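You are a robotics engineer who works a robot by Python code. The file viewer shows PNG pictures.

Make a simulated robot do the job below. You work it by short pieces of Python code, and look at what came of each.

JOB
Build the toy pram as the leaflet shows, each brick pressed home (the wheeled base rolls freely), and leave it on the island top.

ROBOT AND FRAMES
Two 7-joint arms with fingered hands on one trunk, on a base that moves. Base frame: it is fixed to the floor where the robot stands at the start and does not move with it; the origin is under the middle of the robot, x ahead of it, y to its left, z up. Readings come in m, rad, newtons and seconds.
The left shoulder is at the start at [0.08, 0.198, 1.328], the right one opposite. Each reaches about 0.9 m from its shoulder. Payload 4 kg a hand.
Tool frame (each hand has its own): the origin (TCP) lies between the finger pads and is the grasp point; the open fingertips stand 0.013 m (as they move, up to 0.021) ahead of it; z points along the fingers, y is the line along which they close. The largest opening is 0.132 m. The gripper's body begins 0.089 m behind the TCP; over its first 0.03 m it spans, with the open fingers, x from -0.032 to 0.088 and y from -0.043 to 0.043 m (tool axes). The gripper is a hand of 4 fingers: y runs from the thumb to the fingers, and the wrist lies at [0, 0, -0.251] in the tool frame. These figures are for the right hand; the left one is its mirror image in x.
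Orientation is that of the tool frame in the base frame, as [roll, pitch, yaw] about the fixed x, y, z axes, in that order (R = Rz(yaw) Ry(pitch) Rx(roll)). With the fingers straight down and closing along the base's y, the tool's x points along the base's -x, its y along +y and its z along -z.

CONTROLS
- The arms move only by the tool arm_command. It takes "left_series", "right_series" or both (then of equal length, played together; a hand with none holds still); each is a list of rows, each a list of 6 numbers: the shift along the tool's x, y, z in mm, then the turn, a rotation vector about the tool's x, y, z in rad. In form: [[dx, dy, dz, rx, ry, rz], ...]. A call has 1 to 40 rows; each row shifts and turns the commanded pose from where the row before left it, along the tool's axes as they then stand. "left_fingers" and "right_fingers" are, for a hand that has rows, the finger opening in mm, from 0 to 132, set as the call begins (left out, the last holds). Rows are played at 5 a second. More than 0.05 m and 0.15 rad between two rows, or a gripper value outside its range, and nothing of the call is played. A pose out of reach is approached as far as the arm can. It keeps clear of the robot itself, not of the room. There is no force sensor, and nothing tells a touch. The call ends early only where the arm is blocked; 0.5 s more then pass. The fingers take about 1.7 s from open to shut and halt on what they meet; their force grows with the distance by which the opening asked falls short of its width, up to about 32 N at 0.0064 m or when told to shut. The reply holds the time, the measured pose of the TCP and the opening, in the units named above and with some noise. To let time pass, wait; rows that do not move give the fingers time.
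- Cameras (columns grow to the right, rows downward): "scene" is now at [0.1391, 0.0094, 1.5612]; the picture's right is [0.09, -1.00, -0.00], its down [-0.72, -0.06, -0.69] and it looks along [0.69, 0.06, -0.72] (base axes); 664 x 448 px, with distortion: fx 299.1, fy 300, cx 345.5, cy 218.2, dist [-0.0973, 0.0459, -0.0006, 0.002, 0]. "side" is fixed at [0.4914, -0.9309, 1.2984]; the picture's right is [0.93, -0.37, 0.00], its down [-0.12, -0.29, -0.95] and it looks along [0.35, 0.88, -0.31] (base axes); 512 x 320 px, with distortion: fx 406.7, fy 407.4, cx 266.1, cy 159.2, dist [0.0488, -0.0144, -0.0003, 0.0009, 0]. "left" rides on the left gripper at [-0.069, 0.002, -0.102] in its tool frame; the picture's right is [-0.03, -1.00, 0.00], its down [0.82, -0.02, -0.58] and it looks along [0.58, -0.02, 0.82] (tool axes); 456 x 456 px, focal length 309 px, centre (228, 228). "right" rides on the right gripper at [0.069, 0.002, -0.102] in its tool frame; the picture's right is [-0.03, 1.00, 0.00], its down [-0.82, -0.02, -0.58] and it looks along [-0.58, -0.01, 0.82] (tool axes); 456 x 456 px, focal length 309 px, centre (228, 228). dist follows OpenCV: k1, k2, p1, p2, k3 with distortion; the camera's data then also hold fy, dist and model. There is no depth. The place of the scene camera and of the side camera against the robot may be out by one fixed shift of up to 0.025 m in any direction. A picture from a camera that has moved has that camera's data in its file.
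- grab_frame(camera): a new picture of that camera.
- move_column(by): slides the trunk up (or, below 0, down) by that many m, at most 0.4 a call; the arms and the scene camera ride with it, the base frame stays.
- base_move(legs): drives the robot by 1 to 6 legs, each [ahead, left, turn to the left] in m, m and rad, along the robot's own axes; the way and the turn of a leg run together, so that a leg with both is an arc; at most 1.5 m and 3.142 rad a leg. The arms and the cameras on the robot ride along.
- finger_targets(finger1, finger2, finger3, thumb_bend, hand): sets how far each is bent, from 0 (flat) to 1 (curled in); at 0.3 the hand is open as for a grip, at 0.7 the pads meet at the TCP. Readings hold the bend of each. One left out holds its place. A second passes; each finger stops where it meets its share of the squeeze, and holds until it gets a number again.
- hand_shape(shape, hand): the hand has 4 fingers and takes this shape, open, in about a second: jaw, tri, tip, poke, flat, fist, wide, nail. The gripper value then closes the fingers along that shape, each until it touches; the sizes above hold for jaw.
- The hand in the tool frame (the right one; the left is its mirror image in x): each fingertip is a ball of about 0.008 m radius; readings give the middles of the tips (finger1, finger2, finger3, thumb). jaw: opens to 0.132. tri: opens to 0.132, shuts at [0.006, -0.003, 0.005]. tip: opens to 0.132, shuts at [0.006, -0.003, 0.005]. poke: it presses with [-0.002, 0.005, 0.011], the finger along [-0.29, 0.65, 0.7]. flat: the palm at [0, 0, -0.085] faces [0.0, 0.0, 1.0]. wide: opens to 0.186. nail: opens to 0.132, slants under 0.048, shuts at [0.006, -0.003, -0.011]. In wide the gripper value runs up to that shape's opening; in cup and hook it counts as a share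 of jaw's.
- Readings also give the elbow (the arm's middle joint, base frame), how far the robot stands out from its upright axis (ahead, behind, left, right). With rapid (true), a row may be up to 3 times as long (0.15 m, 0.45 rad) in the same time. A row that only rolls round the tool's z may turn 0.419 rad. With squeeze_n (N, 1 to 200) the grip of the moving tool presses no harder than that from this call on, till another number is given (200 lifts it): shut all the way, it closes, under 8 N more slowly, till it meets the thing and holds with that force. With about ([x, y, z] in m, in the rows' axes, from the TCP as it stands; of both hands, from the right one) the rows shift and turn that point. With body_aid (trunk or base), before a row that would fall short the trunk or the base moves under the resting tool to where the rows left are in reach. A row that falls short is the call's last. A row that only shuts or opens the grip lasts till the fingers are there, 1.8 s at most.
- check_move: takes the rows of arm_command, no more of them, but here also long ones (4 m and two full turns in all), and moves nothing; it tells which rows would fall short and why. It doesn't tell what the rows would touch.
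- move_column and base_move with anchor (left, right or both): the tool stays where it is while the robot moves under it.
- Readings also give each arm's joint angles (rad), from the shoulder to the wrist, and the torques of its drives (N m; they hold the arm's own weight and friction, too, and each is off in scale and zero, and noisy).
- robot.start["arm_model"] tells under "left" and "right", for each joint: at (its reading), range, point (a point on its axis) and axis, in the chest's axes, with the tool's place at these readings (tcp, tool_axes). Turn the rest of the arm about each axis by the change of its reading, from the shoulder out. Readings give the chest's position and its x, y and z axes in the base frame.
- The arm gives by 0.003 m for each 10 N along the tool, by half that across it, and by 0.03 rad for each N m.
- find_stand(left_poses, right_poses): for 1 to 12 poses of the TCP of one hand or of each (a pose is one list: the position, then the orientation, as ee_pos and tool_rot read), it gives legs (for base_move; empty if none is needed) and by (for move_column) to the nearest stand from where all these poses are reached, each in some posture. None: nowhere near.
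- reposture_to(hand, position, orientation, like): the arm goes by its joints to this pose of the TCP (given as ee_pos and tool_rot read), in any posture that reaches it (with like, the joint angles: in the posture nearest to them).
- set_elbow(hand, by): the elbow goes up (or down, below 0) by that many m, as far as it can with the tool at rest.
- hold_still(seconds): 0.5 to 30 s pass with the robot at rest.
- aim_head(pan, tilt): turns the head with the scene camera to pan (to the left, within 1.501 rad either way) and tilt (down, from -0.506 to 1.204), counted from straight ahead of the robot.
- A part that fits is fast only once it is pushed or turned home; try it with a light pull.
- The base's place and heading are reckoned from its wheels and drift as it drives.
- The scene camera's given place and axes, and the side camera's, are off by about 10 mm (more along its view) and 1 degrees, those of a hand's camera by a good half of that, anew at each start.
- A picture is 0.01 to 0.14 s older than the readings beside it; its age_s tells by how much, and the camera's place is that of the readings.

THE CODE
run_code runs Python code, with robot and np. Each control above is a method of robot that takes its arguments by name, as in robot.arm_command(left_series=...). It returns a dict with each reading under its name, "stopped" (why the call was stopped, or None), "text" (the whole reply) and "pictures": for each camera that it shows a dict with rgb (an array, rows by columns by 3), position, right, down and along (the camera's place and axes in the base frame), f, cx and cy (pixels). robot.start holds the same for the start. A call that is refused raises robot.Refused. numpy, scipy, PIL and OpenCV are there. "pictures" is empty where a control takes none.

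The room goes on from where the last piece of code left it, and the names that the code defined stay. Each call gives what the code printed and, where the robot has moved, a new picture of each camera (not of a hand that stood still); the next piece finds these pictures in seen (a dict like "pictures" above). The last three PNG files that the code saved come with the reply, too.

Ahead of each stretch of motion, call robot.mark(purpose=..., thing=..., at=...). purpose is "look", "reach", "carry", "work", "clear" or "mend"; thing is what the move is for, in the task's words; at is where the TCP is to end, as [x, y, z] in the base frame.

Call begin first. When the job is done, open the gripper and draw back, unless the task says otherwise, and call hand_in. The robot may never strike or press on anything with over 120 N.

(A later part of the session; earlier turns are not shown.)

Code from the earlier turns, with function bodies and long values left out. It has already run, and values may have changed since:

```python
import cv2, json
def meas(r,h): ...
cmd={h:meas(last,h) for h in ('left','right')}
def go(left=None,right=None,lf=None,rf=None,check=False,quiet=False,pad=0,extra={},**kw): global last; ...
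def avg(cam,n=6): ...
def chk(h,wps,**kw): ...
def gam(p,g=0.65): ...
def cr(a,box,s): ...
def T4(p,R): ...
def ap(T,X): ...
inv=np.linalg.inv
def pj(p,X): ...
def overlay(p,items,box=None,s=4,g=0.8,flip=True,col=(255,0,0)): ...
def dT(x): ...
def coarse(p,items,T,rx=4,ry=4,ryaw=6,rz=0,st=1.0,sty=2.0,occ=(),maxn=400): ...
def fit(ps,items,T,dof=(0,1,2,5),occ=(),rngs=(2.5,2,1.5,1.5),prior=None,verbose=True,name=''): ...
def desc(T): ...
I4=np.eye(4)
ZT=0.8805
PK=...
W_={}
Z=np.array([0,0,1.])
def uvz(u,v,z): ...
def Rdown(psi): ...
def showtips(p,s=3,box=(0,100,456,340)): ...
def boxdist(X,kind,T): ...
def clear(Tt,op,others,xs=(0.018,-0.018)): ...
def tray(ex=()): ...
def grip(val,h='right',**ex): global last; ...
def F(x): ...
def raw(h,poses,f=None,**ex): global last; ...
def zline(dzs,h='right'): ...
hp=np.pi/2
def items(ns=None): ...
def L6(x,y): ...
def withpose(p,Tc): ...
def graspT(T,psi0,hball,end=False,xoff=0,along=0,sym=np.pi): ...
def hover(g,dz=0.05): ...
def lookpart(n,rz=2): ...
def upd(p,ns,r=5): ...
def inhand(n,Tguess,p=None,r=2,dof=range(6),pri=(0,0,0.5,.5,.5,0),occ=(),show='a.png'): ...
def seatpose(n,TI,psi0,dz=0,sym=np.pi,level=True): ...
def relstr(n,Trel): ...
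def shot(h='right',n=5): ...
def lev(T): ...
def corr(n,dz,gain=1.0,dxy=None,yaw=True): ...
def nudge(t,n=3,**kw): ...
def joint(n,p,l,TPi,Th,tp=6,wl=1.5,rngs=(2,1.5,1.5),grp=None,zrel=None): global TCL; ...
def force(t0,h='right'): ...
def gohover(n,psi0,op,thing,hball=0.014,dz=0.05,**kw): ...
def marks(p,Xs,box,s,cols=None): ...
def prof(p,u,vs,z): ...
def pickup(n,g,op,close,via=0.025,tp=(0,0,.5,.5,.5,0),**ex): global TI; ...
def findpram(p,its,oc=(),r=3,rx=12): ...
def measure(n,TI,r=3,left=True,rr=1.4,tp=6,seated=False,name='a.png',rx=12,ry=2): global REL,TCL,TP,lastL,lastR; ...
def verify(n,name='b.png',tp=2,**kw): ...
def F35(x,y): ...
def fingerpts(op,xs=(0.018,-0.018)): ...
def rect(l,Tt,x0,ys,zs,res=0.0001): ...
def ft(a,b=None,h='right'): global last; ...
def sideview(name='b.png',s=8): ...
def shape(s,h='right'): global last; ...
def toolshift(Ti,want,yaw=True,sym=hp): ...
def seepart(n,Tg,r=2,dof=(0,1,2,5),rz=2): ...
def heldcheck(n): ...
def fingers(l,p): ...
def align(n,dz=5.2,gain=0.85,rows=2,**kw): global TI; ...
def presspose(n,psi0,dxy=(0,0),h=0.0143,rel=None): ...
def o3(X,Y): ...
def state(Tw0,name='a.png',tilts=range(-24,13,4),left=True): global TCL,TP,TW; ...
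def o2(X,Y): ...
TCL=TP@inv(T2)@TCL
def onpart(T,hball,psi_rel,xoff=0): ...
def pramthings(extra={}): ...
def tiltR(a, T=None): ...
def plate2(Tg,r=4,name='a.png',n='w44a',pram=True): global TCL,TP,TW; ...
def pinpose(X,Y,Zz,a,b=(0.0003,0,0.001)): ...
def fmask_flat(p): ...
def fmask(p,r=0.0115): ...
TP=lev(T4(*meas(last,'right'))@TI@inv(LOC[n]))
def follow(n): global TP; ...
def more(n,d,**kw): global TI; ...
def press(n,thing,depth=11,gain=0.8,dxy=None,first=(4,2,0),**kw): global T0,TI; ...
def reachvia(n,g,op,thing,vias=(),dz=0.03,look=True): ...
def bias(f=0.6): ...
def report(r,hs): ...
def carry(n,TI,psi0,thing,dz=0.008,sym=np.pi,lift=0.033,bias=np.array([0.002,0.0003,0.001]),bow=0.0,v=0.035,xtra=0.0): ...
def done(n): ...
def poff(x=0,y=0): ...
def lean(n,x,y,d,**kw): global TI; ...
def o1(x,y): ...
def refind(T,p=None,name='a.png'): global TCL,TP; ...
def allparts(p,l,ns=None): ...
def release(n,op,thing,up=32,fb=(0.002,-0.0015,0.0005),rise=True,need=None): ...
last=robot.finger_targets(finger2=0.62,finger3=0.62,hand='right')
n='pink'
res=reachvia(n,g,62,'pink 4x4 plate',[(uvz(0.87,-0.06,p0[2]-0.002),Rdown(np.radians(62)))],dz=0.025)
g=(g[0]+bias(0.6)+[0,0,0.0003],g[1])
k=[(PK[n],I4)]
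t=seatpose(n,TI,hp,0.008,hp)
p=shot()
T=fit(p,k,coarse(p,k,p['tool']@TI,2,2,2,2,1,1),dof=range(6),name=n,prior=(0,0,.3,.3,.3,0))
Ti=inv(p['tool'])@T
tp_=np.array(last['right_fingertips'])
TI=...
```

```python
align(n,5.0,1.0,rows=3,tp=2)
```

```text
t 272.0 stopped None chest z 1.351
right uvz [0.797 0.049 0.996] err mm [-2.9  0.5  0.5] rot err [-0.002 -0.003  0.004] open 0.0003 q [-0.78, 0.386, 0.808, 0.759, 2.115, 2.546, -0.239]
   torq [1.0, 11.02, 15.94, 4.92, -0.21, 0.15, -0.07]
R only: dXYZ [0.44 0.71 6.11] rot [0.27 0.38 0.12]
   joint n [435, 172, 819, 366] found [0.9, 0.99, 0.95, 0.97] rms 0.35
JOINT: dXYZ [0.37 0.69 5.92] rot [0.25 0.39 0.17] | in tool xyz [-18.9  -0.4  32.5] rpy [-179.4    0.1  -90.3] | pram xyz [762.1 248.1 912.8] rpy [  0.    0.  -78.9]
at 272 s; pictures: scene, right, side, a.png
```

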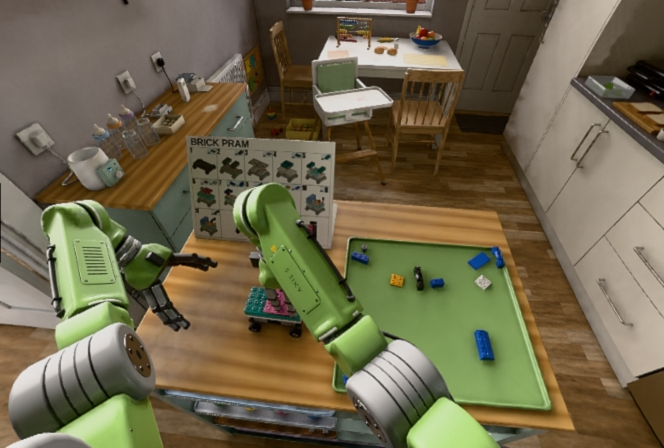

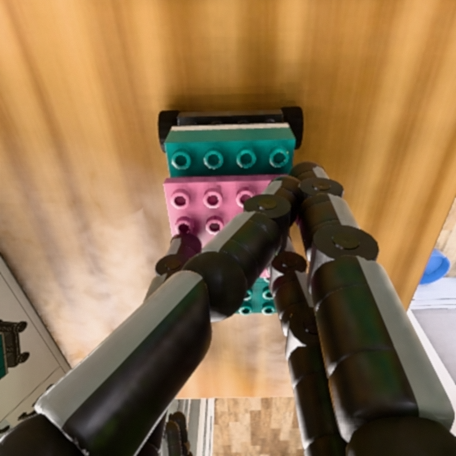

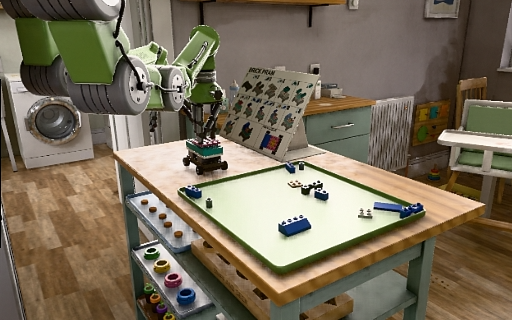

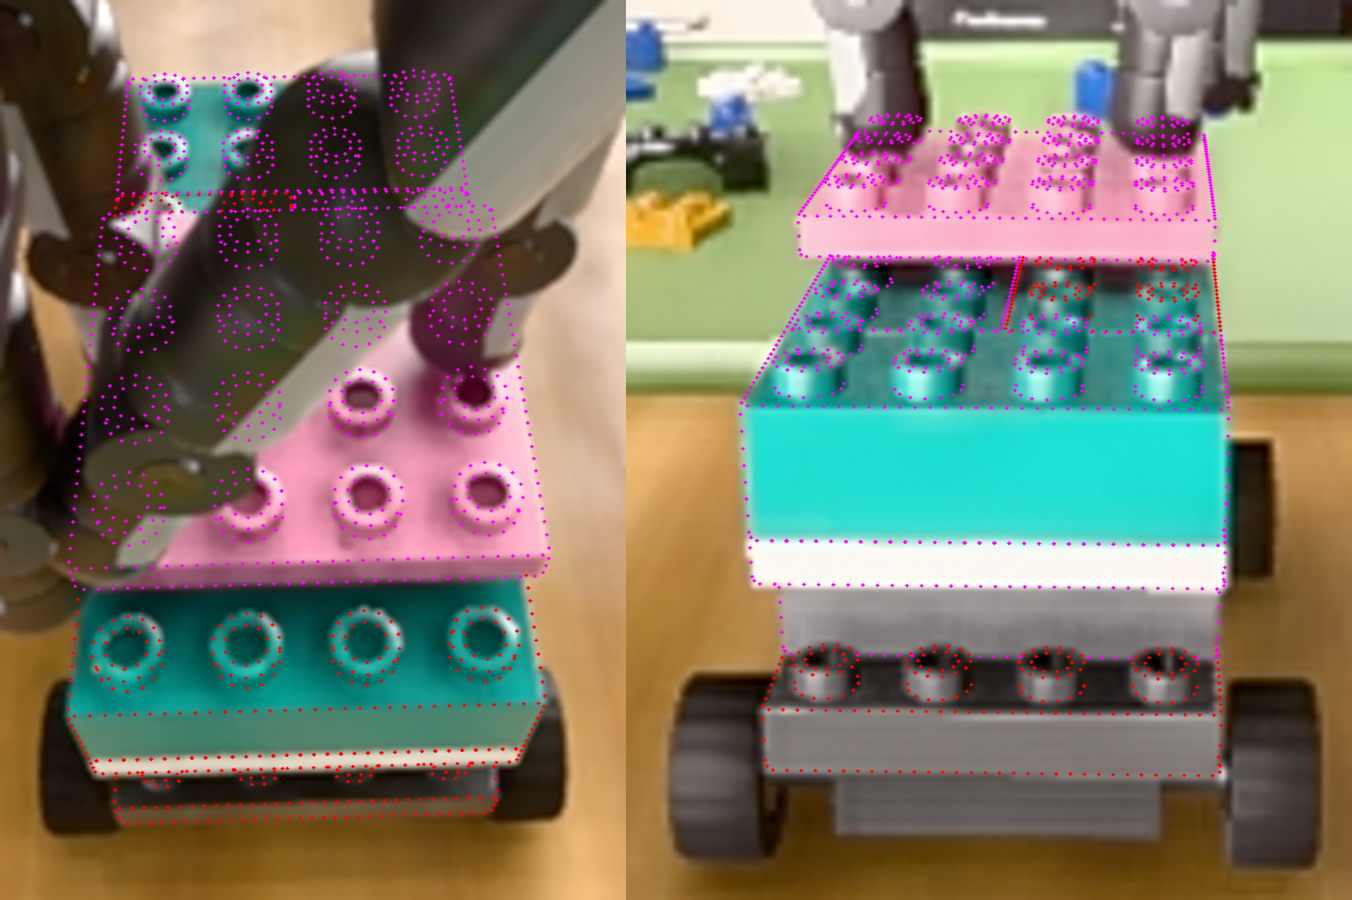

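```python
press(n,'pink 4x4 plate',depth=15,gain=0.85,first=(4.8,3,0.5),rr=2.1)
```

```text
t 274.0 stopped None chest z 1.3525
right uvz [0.796 0.054 0.992] err mm [-3.6  4.7 17. ] rot err [ 0.028 -0.007  0.005] open 0.0003 q [-0.777, 0.387, 0.763, 0.805, 2.169, 2.499, -0.201]
   torq [1.78, -0.58, -2.09, -1.7, -1.41, -0.87, -0.03]
F 27.849712763888846 [[0.0174, 0.0331, 0.0167], [-0.0178, 0.0227, 0.0157], [-0.018, -0.0225, 0.0157], [0.0181, 0.0242, 0.0014]]
R only: dXYZ [-0.37  0.04  3.35] rot [0.81 1.98 0.01]
   joint n [444, 163, 756, 363] found [0.86, 1.0, 0.95, 0.99] rms 0.36
JOINT: dXYZ [-0.86  0.14  2.16] rot [0.67 1.59 0.12] | in tool xyz [-19.3  -0.1  32.2] rpy [-179.9   -0.1  -90.3] | pram xyz [761.3 252.8 913.1] rpy [  0.    0.  -78.8]
at 274 s; pictures: scene, right, side, b.png
```

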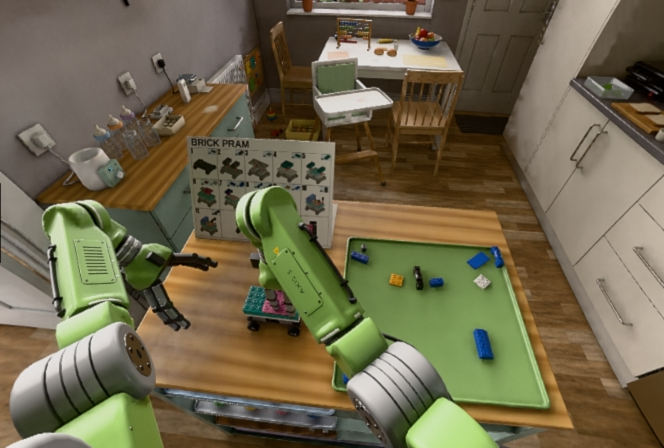

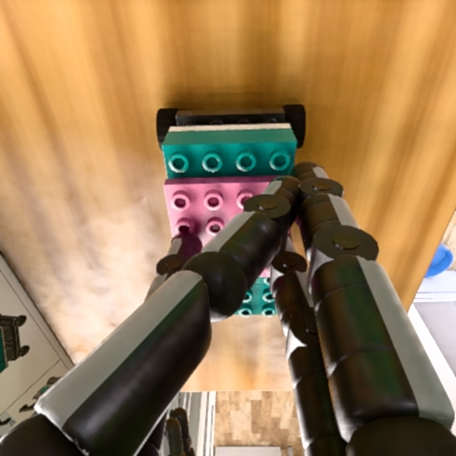

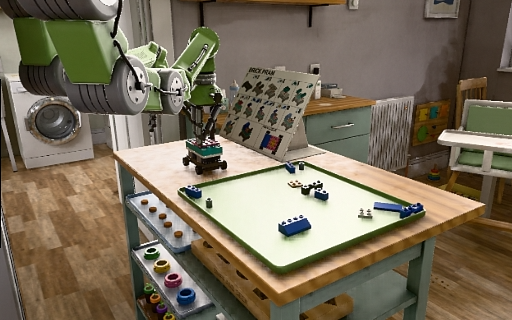

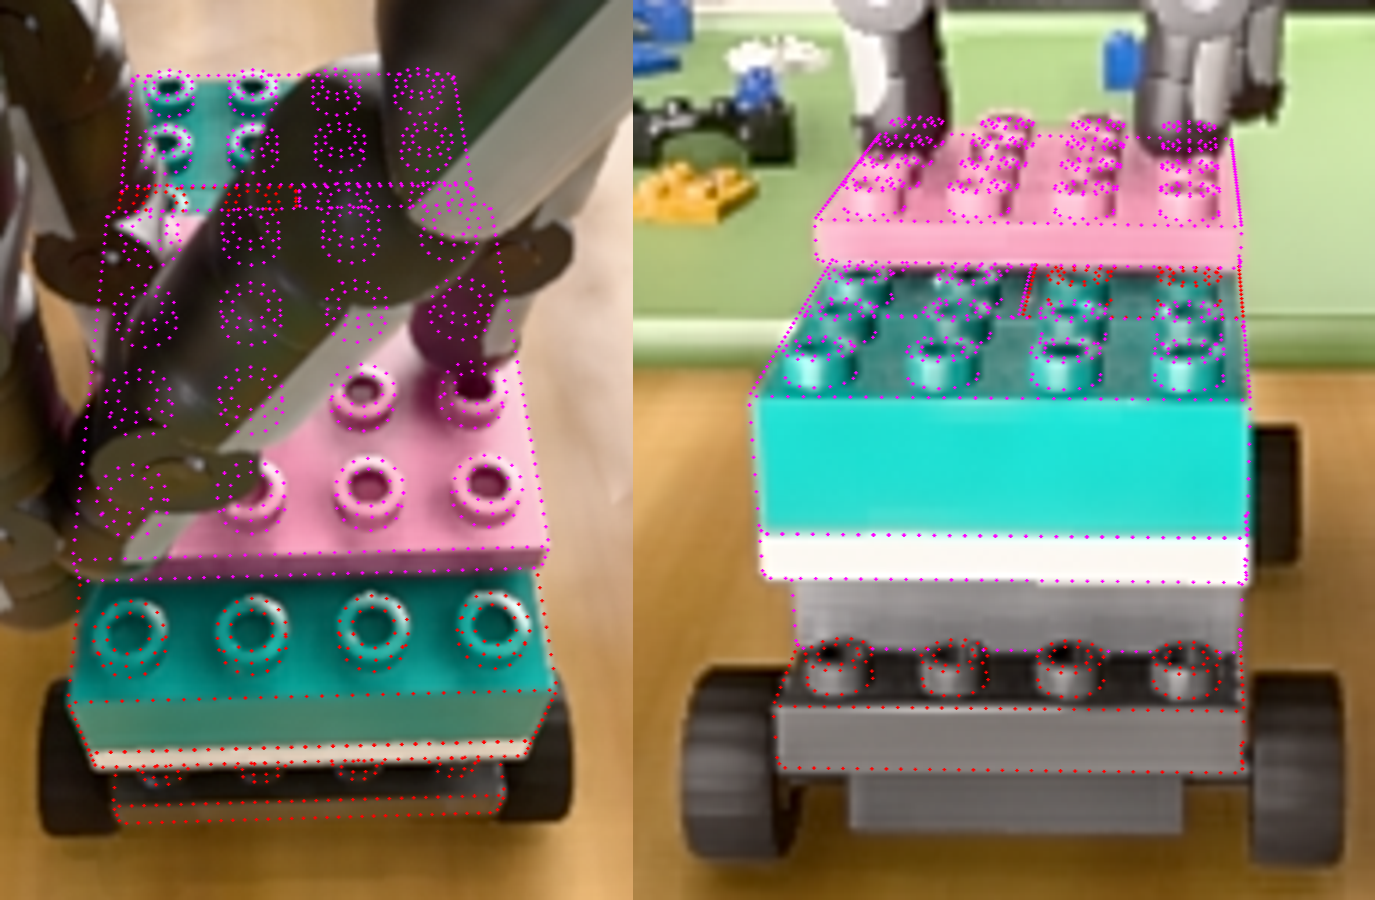

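```python
more(n,11,tp=0.7,rr=2.8)
```

```text
t 275.4 stopped None chest z 1.3526
right uvz [0.797 0.055 0.987] err mm [-3.3  6.3 22.9] rot err [ 0.038 -0.006  0.008] open 0.0003 q [-0.773, 0.396, 0.735, 0.817, 2.199, 2.471, -0.18]
   torq [2.02, -4.12, -9.14, -4.42, -1.97, -1.23, -0.03]
F 37.71829061230689 [[0.0174, 0.0331, 0.0167], [-0.0172, 0.0241, 0.0162], [-0.018, -0.0212, 0.0155], [0.0181, 0.0242, 0.0014]]
R only: dXYZ [-0.29  0.08  0.08] rot [0.59 1.15 0.12]
   joint n [457, 143, 726, 320] found [0.86, 0.97, 0.96, 0.99] rms 0.35
JOINT: dXYZ [-0.01  0.02 -0.01] rot [0.65 0.53 0.13] | in tool xyz [-18.4   0.7  30.6] rpy [178.5  -0.1 -90.4] | pram xyz [760.7 254.4 911.9] rpy [  0.    0.  -78.6]
at 275 s; pictures: scene, right, side, b.png
```

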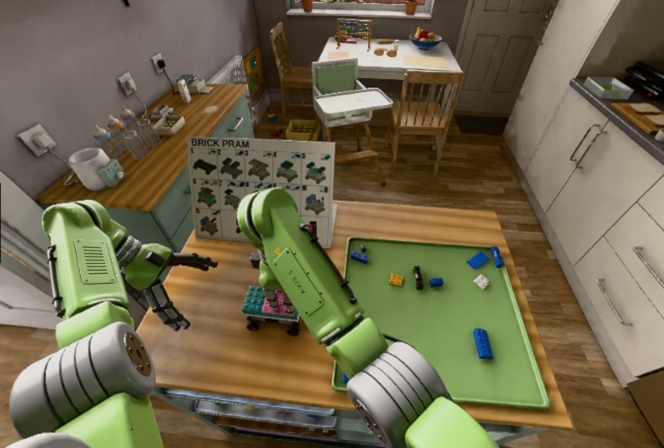

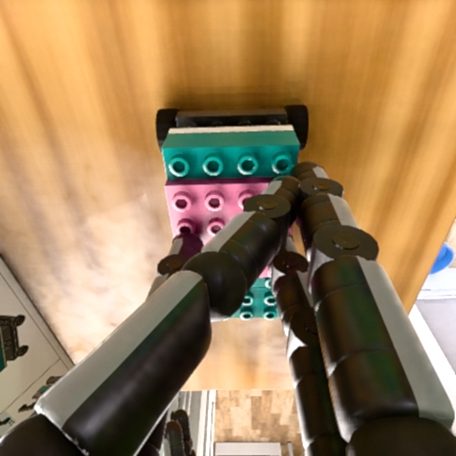

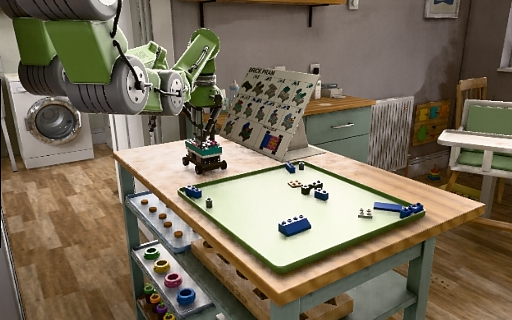

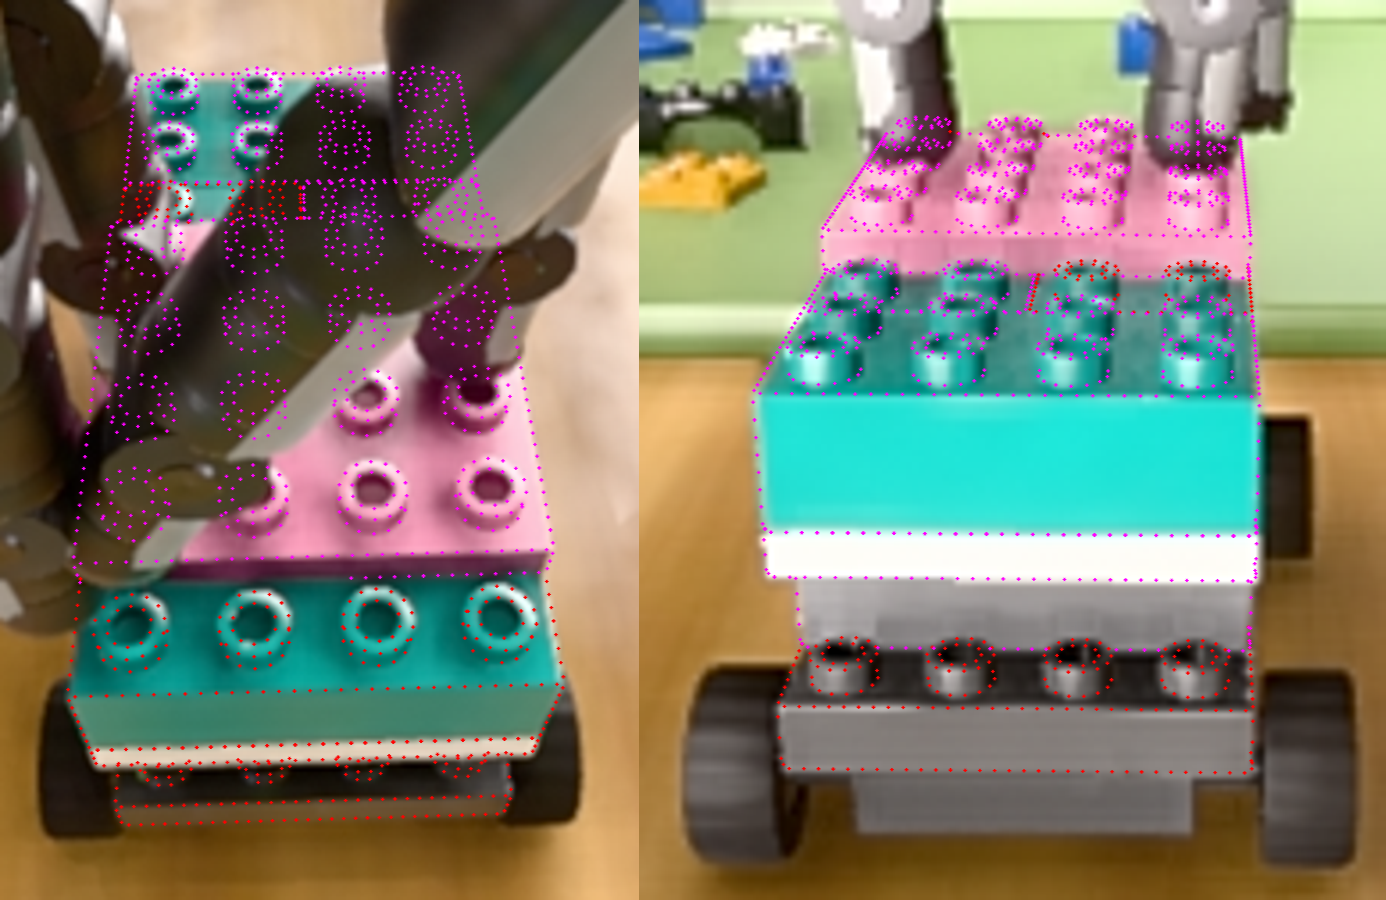

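```python
more(n,6,tp=0.7,rr=1.4)
```

```text
t 276.3 stopped None chest z 1.3525
right uvz [0.796 0.055 0.987] err mm [-3.9  6.4 29.2] rot err [ 0.05  -0.005  0.005] open 0.0003 q [-0.77, 0.396, 0.724, 0.829, 2.217, 2.459, -0.169]
   torq [2.0, -7.76, -14.97, -6.53, -2.43, -1.46, -0.12]
F 46.42684108229571 [[0.0174, 0.0331, 0.0167], [-0.0172, 0.0241, 0.0162], [-0.018, -0.0212, 0.0155], [0.0181, 0.0242, 0.0014]]
R only: dXYZ [-0.11 -0.05  0.24] rot [0.28 1.03 0.16]
   joint n [451, 157, 733, 342] found [0.85, 0.97, 0.97, 0.94] rms 0.35
JOINT: dXYZ [ 0.06  0.01 -0.03] rot [ 0.29  0.17 -0.06] | in tool xyz [-18.3   0.7  30.5] rpy [177.4  -0.6 -90.2] | pram xyz [760.2 254.8 912.6] rpy [  0.    0.  -78.8]
at 276 s; pictures: scene, side, b.png
```

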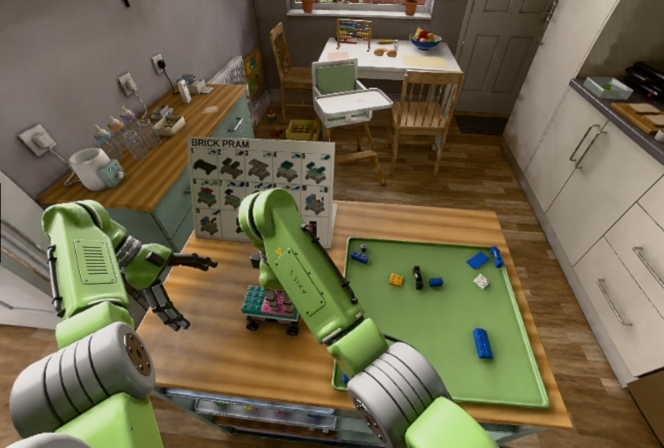

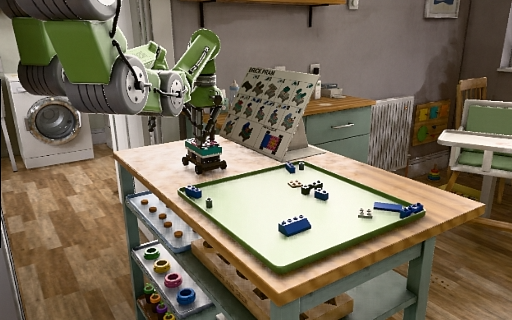

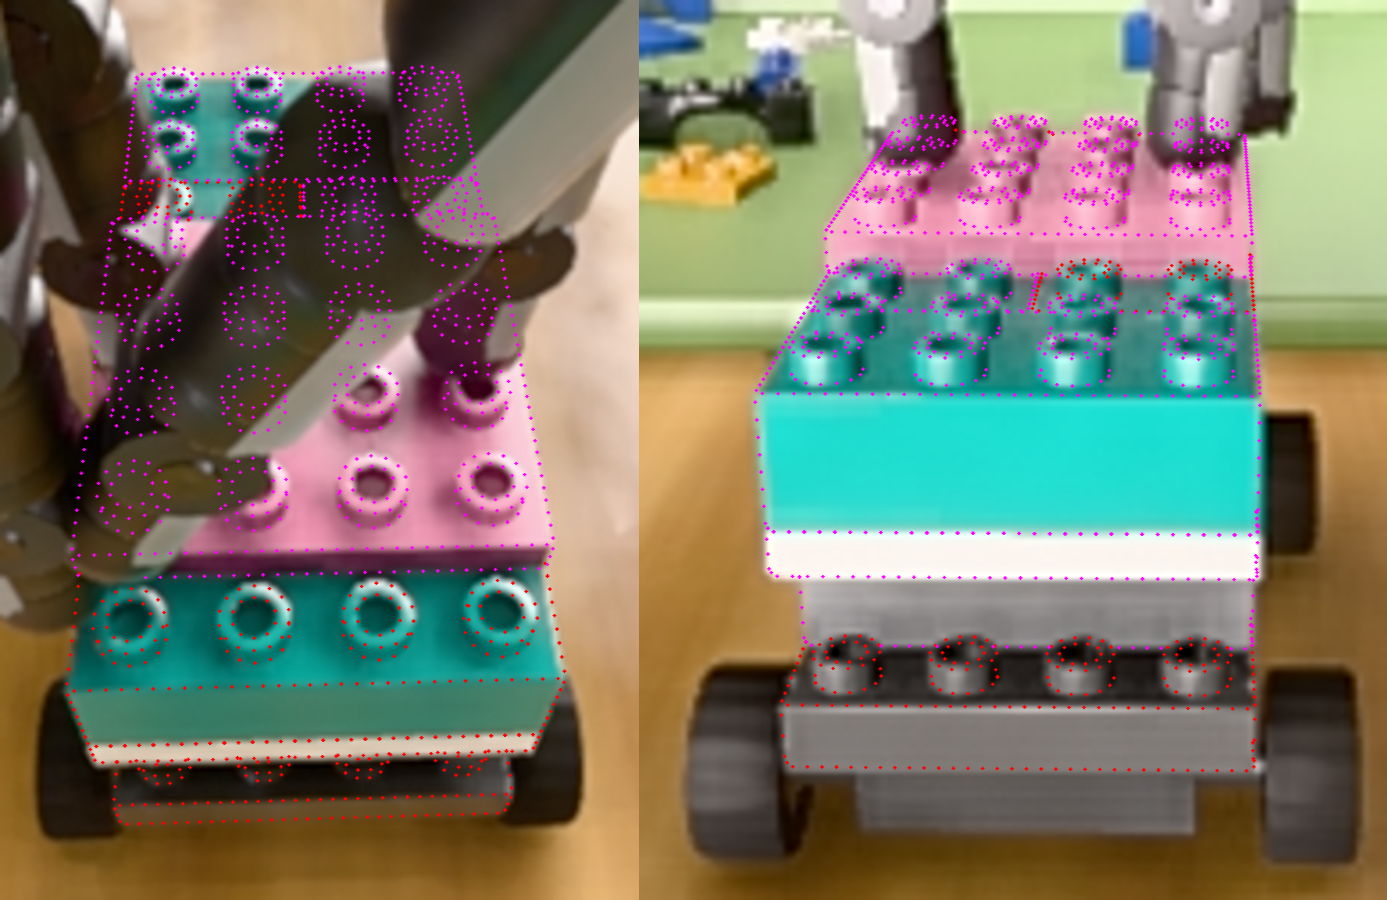

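```python
robot.mark(purpose='clear',thing='pink 4x4 plate',at=F(meas(last,'right')[0]+[0,0,0.03]))
d=(0.9898-cmd['right'][0][2])*1000;print(d)
raw('right',zline([d*.4,d*.75,d*.93,d]))
ft(0.54,0.54)
l=withpose(avg('left',4),TCL);c=pj(l,ap(TP,np.array([[0,0,0.03]])))[0].astype(int);cr(gam(l,1.0),(c[0]-70,c[1]-85,c[0]+70,c[1]+60),7).rotate(180).save('a.png')
```

```text
32.11975776858533
t 277.4 stopped None chest z 1.3504
right uvz [0.796 0.049 0.989] err mm [-2.4  0.1 -0.6] rot err [ 0.    -0.006  0.007] open 0.0003 q [-0.78, 0.384, 0.784, 0.78, 2.129, 2.529, -0.225]
   torq [-0.13, 11.95, 17.07, 5.4, -0.25, 0.4, -0.09]
t 278.7 None [[0.0181, 0.0548, 0.0111], [-0.0176, 0.0463, 0.0123], [-0.0177, -0.0443, 0.0123], [0.0178, -0.0252, 0.0137]] [0.4, 0.46, 0.46, 0.7] 0.065 z 0.9897
at 279 s; pictures: scene, right, left, side, a.png
```

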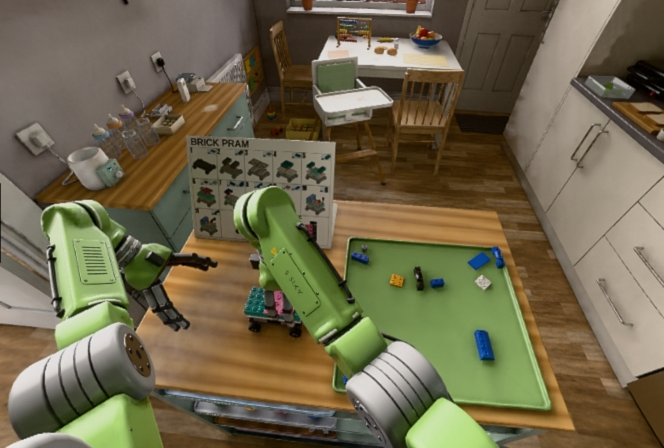

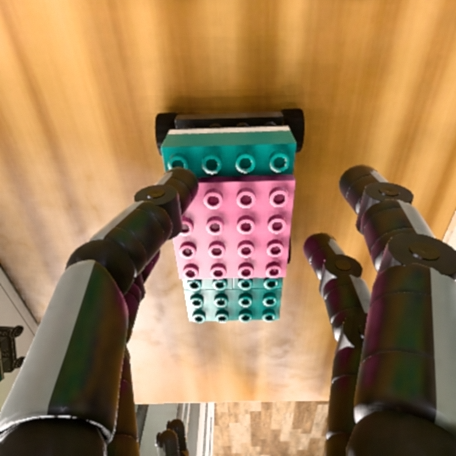

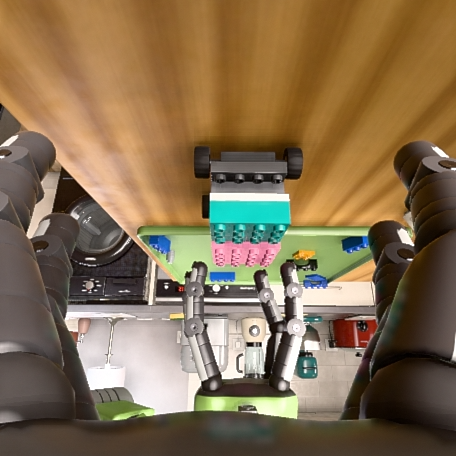

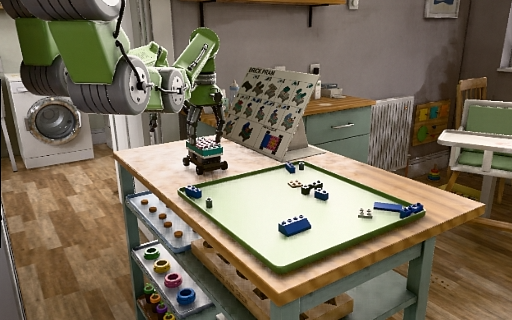

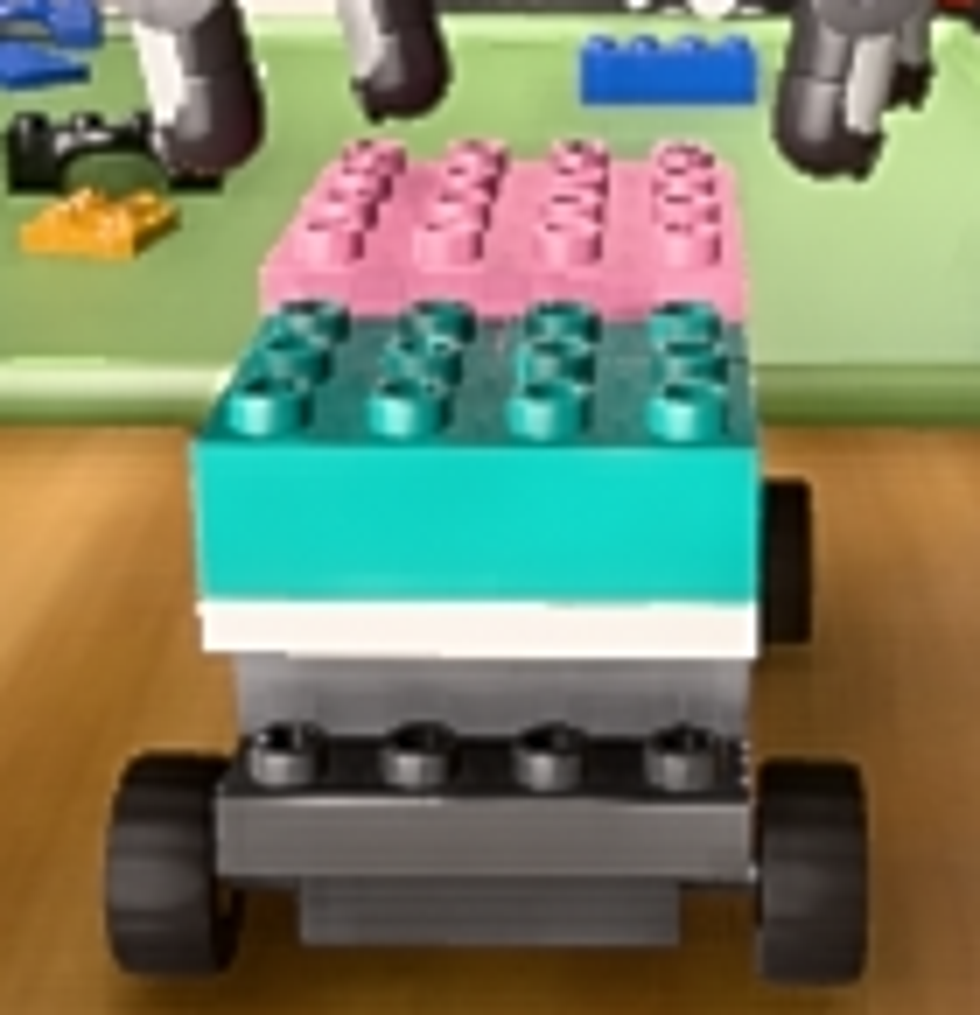

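```python
shape('nail')
verify(n,rx=8,tp=1)
done(n)
raw('right',zline([2,5,8,10,10]),f=42);print(last['right_fingertips'],last['right_bend'])
l=withpose(avg('left',8),TCL);c=pj(l,meas(last,'right')[0][None])[0].astype(int);cr(gam(l,.7),(c[0]-75,c[1]-30,c[0]+75,c[1]+70),8).rotate(180).save('a.png')
```

```text
t 279.6 None nail [[0.0177, 0.0741, 0.0067], [-0.0177, 0.0729, 0.006], [-0.0181, -0.0737, 0.0054], [0.0178, -0.0735, 0.006]] [0.3, 0.3, 0.3, 0.31] 0.1289 z 0.9895
R only: dXYZ [-0.04  0.01 -0.03] rot [0.33 0.04 0.04]
   joint n [939, 683, 717, 433] found [0.94, 0.99, 0.95, 0.98] rms 0.30
JOINT: dXYZ [-0.04  0.01 -0.01] rot [0.34 0.08 0.06] | in tool xyz [-19.2  -0.3  32.5] rpy [-179.7    0.   -90.3] | pram xyz [762.1 248.2 912.2] rpy [  0.    0.  -78.8]
built ['base', 'greyA', 'greyB', 'w44a', 'w44b', 'tealD', 'tealB', 'tealA', 'tealC', 'pink']
t 281.1 stopped None chest z 1.3507
right uvz [0.797 0.049 1.   ] err mm [-2.1  0.4  0.4] rot err [-0.002 -0.006  0.005] open 0.0543 q [-0.78, 0.384, 0.819, 0.757, 2.101, 2.564, -0.253]
   torq [0.62, 11.17, 16.34, 5.17, -0.29, 0.18, -0.06]
[[0.0185, 0.0302, -0.0109], [-0.0178, 0.0298, -0.0107], [-0.0188, -0.0313, -0.0097], [0.018, -0.0391, -0.0011]] [0.6, 0.6, 0.6, 0.41]
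at 281 s; pictures: scene, right, side, b.png, a.png
```

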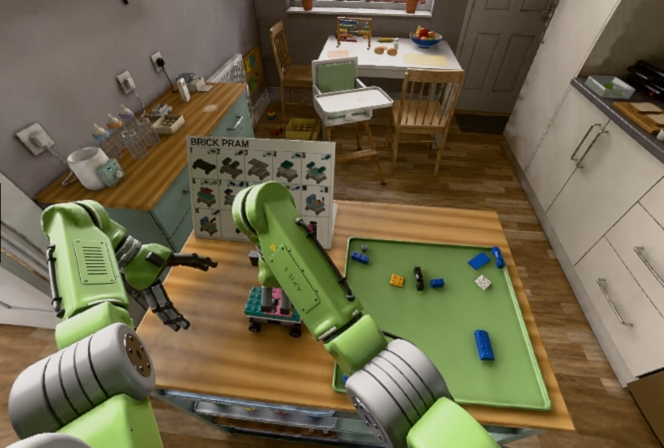

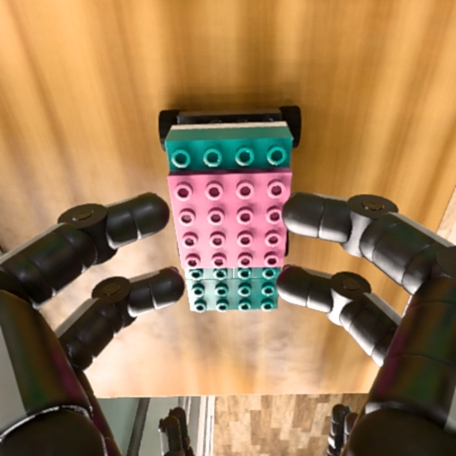

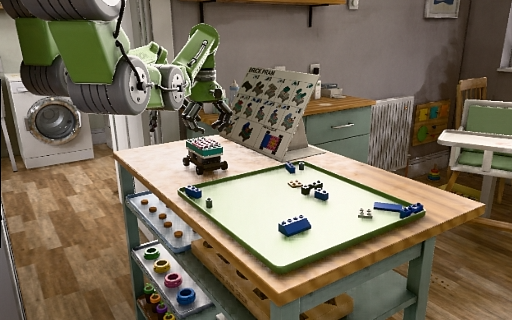

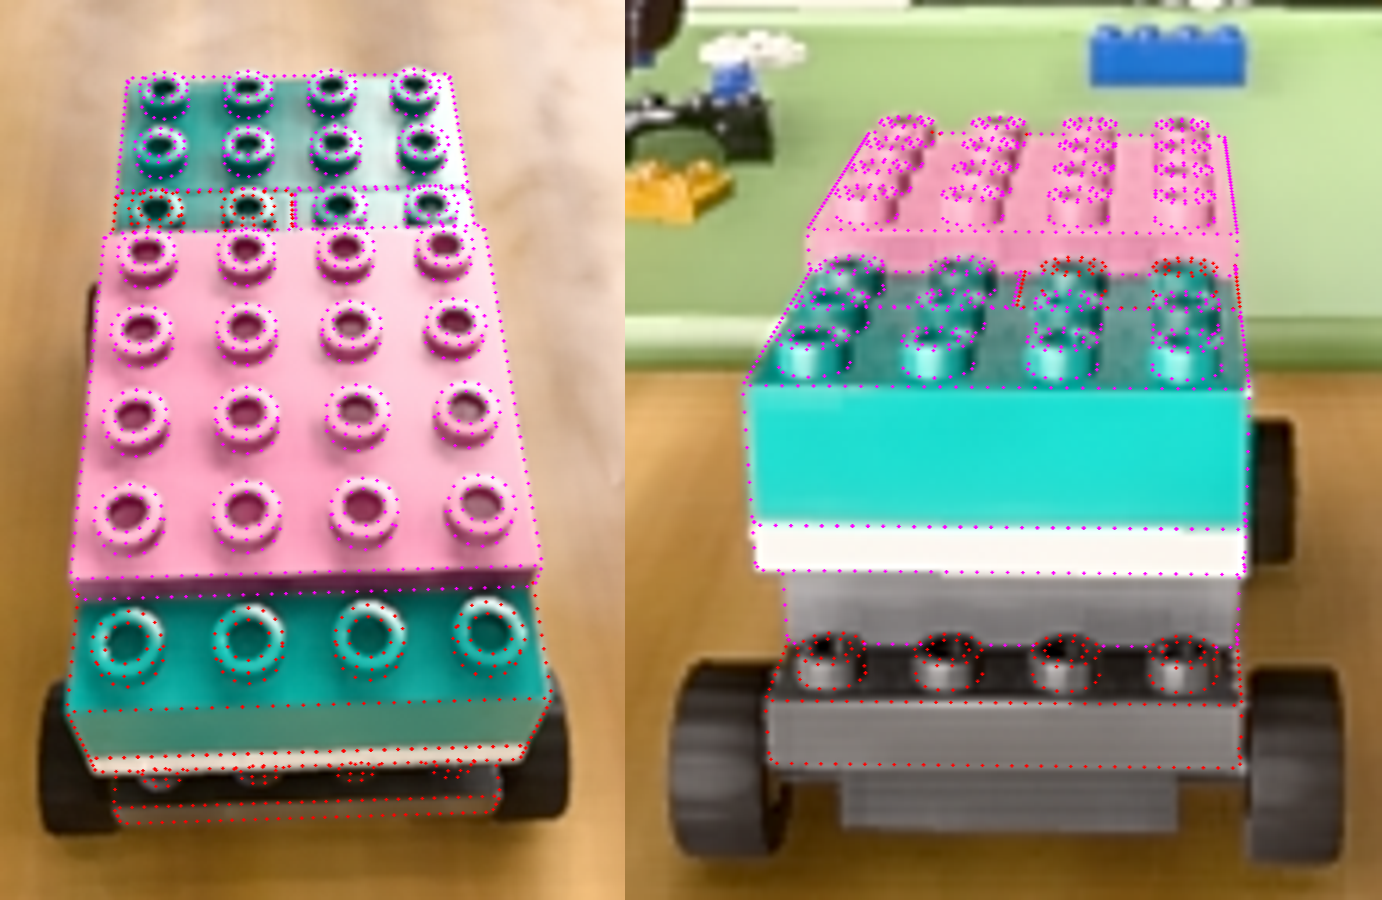

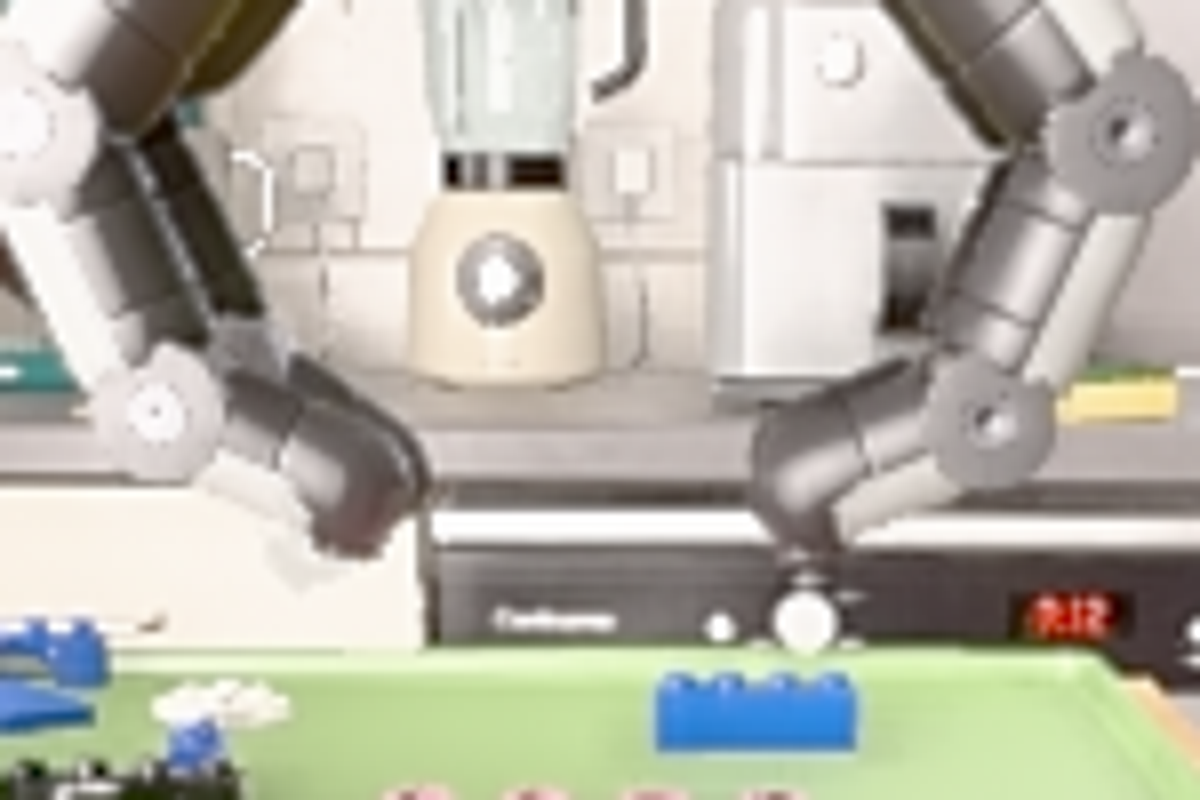

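```python
def chain(i,t):
    s=1 if i<2 else -1;a=s*t[1];kn=np.array([t[0],s*.03,-.085])
    if t[2]<-0.006 and a<0.04: return np.array([t,[t[0],s*(a+.021),t[2]-.008],[t[0],s*(.058+a*.3),-.055],kn])
    if np.linalg.norm(t-kn)>0.098: return np.array([t,t+(kn-t)*.23,t+(kn-t)*.55,kn])
    return np.array([t,[t[0],s*(a+0.018*min(1,(0.085-a)/0.05)),t[2]-0.015],[t[0],s*(0.042+a*0.3),-0.045],kn])
def fmask(p,r=0.0115):
    if p['tips'][3][1]>0.01: return fmask_flat(p)
    m=np.zeros((456,456),np.uint8)
    for i,t in enumerate(p['tips']):
        ch=chain(i,t)
        for k_,(A,B_) in enumerate(zip(ch[:-1],ch[1:])):
            for f in np.linspace(0,1,10):
                X=ap(p['tool'],(A+(B_-A)*f)[None]);dep=((X-p['position'])@p['_R'])[0,2];u,v=pj(p,X)[0]
                cv2.circle(m,(int(u),int(v)),int((0.009+0.002*f if k_==0 else r)*p['f']/dep*1.06),1,-1)
    p['mask']=m>0
def fingers(l,p):
    m=np.zeros((456,456),np.uint8)
    for i,t in enumerate(p['tips']):
        X=ap(p['tool'],chain(i,t));q=pj(l,X)
        for j in range(3): cv2.line(m,tuple(int(x) for x in q[j]),tuple(int(x) for x in q[j+1]),1,int(.018*309/np.linalg.norm(X[j]-l['position'])))
    l['mask']=m>0
n='w22'
g=graspT(W_[n],np.radians(133),0.0,xoff=0.018,sym=hp);g=(np.r_[g[0][:2],ZT+0.005],g[1])
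hv=hover(g,0.028);p0,R0=cmd['right']
W=[(uvz(0.84,-0.10,p0[2]-0.004),Rdown(np.radians(103))),hv];c=chk('right',W+[g]);print(c)
if 'every row' in c[1]:
    robot.mark(purpose='reach',thing='white 2x2 plate',at=F(g[0]));go(right=W,rf=20);print(last['right_fingertips']);res=lookpart(n)
```

```text
(15, 'every row is in reach')
t 285.2 stopped None chest z 1.3523
right uvz [ 0.927 -0.42   0.919] err mm [-0.8  1.6  0.7] rot err [-0.002 -0.001 -0.001] open 0.0192 q [0.18, 0.269, 0.904, 0.562, 2.396, 2.145, -1.689]
[[0.0177, 0.0179, -0.0109], [-0.0186, 0.0181, -0.0108], [-0.0184, -0.0186, -0.011], [0.0172, -0.0193, -0.0115]]
w22 xyz [1009.6 -230.6  884.7] rpy [   0.     0.  -124.9] n 219 rms 0.35 found 0.96
 was xyz [1009.6 -229.9  884.9] rpy [   0.     0.  -124.8]
at 285 s; pictures: scene, right, side, a.png
```

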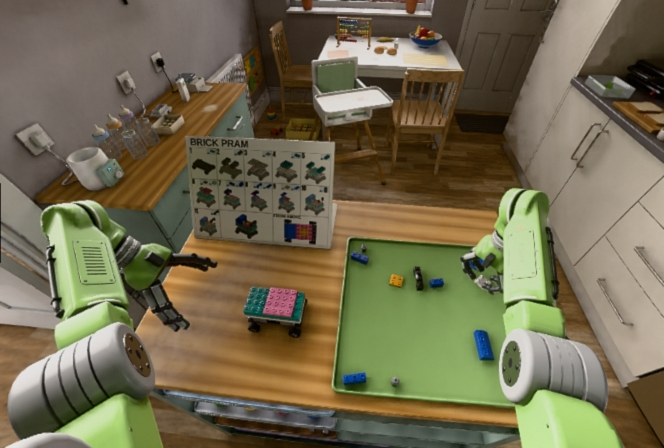

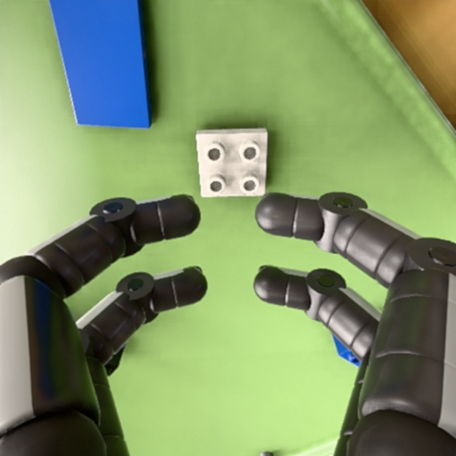

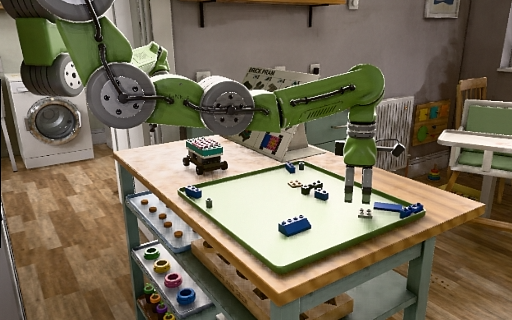

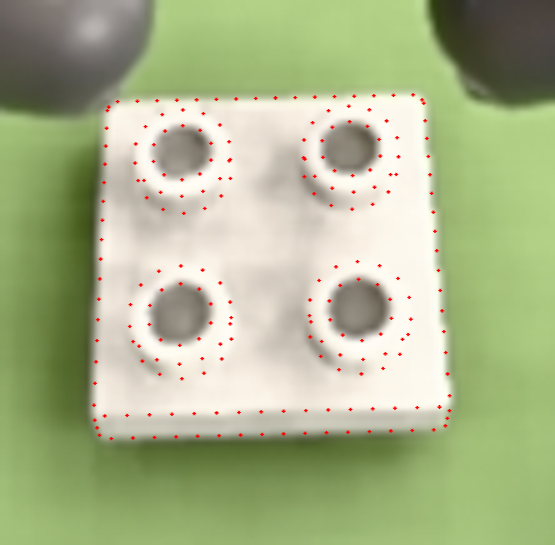

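```python
p,T=res;T[2,3]=ZT;W_[n]=T;upd(p,['tile'],3)
g=graspT(T,np.radians(133),0.0,xoff=0.018,sym=hp);g=(np.r_[g[0][:2],ZT+0.009]+bias(0.7)+g[1][:,1]*0.0005,g[1])
go(right=[g],v=0.012)
p,T,Ti=seepart(n,W_[n]);overlay(p,[(PK[n],T)],box=(150,120,310,260),s=6).save('a.png')
```

```text
tile xyz [1080.  -220.2  884.9] rpy [  0.    0.  140.3] n 84 rms 0.16 found 0.75
   was xyz [1080.1 -219.2  884.9] rpy [  0.    0.  140.5]
t 286.4 stopped None chest z 1.3523
right uvz [ 0.929 -0.42   0.893] err mm [ 0.6  4.  -0.3] rot err [-0.005 -0.     0.003] open 0.0192 q [0.183, 0.298, 0.819, 0.56, 2.442, 2.063, -1.648]
w22 xyz [1009.6 -228.3  884.6] rpy [   0.     0.  -124.9] n 182 rms 0.50 found 0.98
  in tool xyz [17.2  0.7  8.8] rpy [179.8  -0.2  90.2] 0.0192
at 286 s; pictures: scene, right, side, a.png
```

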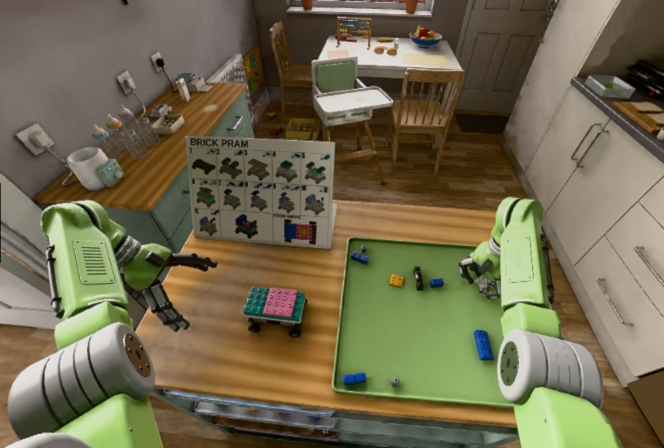

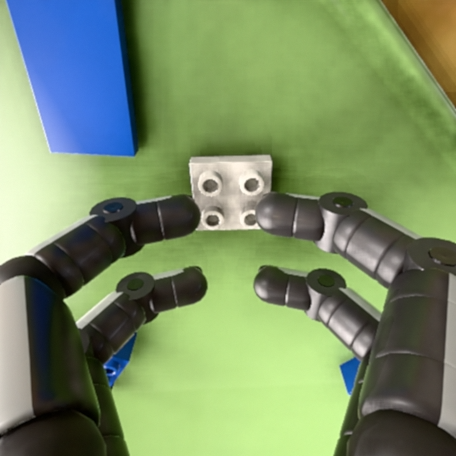

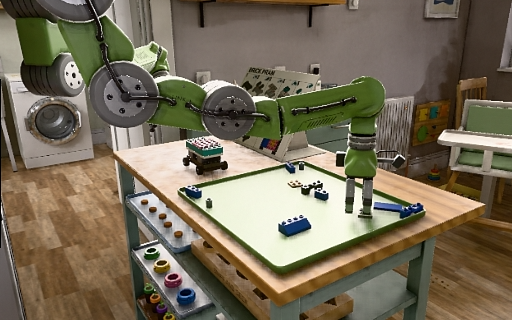

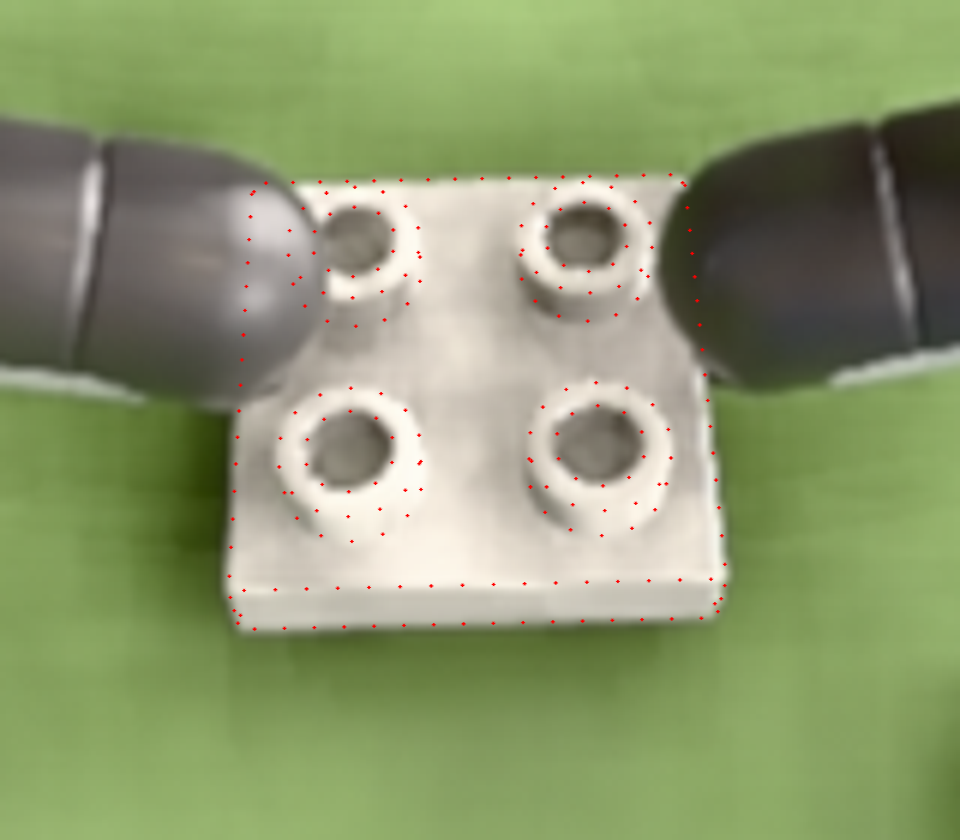

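```python
p0,R0=cmd['right'];d=R0@np.array([-0.0004,0.0014,0]);T0=list(last['right_joint torques'])
raw('right',[(p0+d+Z*z*1e-3,R0) for z in (-1,-3.5,-5.3)]);print('F',force(T0),last['right_fingertips'])
grip(0,squeeze_n=5)
p,TI=inhand(n,W_[n],pri=(0,0,.3,.3,.3,0),show=None);overlay(p,[(PK[n],p['tool']@TI)],box=(150,120,310,260),s=6).save('a.png')
```

```text
t 287.3 stopped None chest z 1.3523
right uvz [ 0.926 -0.423  0.888] err mm [-0.2  1.9 -0.1] rot err [-0.005 -0.     0.003] open 0.0192 q [0.187, 0.29, 0.813, 0.567, 2.45, 2.051, -1.642]
   torq [1.12, 10.49, 16.63, 5.32, -0.19, 0.09, -0.11]
F -0.43814678767027626 [[0.0177, 0.0179, -0.0109], [-0.0186, 0.0181, -0.0108], [-0.0184, -0.0186, -0.011], [0.0172, -0.0193, -0.0115]]
t 288.2 stopped None chest z 1.3523
right uvz [ 0.926 -0.423  0.888] err mm [-0.3  1.8 -0.3] rot err [-0.005 -0.     0.003] open 0.0108 q [0.185, 0.288, 0.813, 0.567, 2.45, 2.051, -1.642]
[[0.0178, 0.0167, -0.011], [-0.018, 0.0091, -0.0108], [-0.0176, -0.0078, -0.0104], [0.0178, -0.0156, -0.0102]] [0.7, 0.74, 0.74, 0.55]
held w22 xyz [1008.8 -231.   885.1] rpy [   0.3   -0.2 -124.6] n 162 rms 0.44 found 0.96
  in tool xyz [18.1 -0.4  3. ] rpy [-179.9   -0.    89.9]
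at 288 s; pictures: scene, right, side, a.png
```

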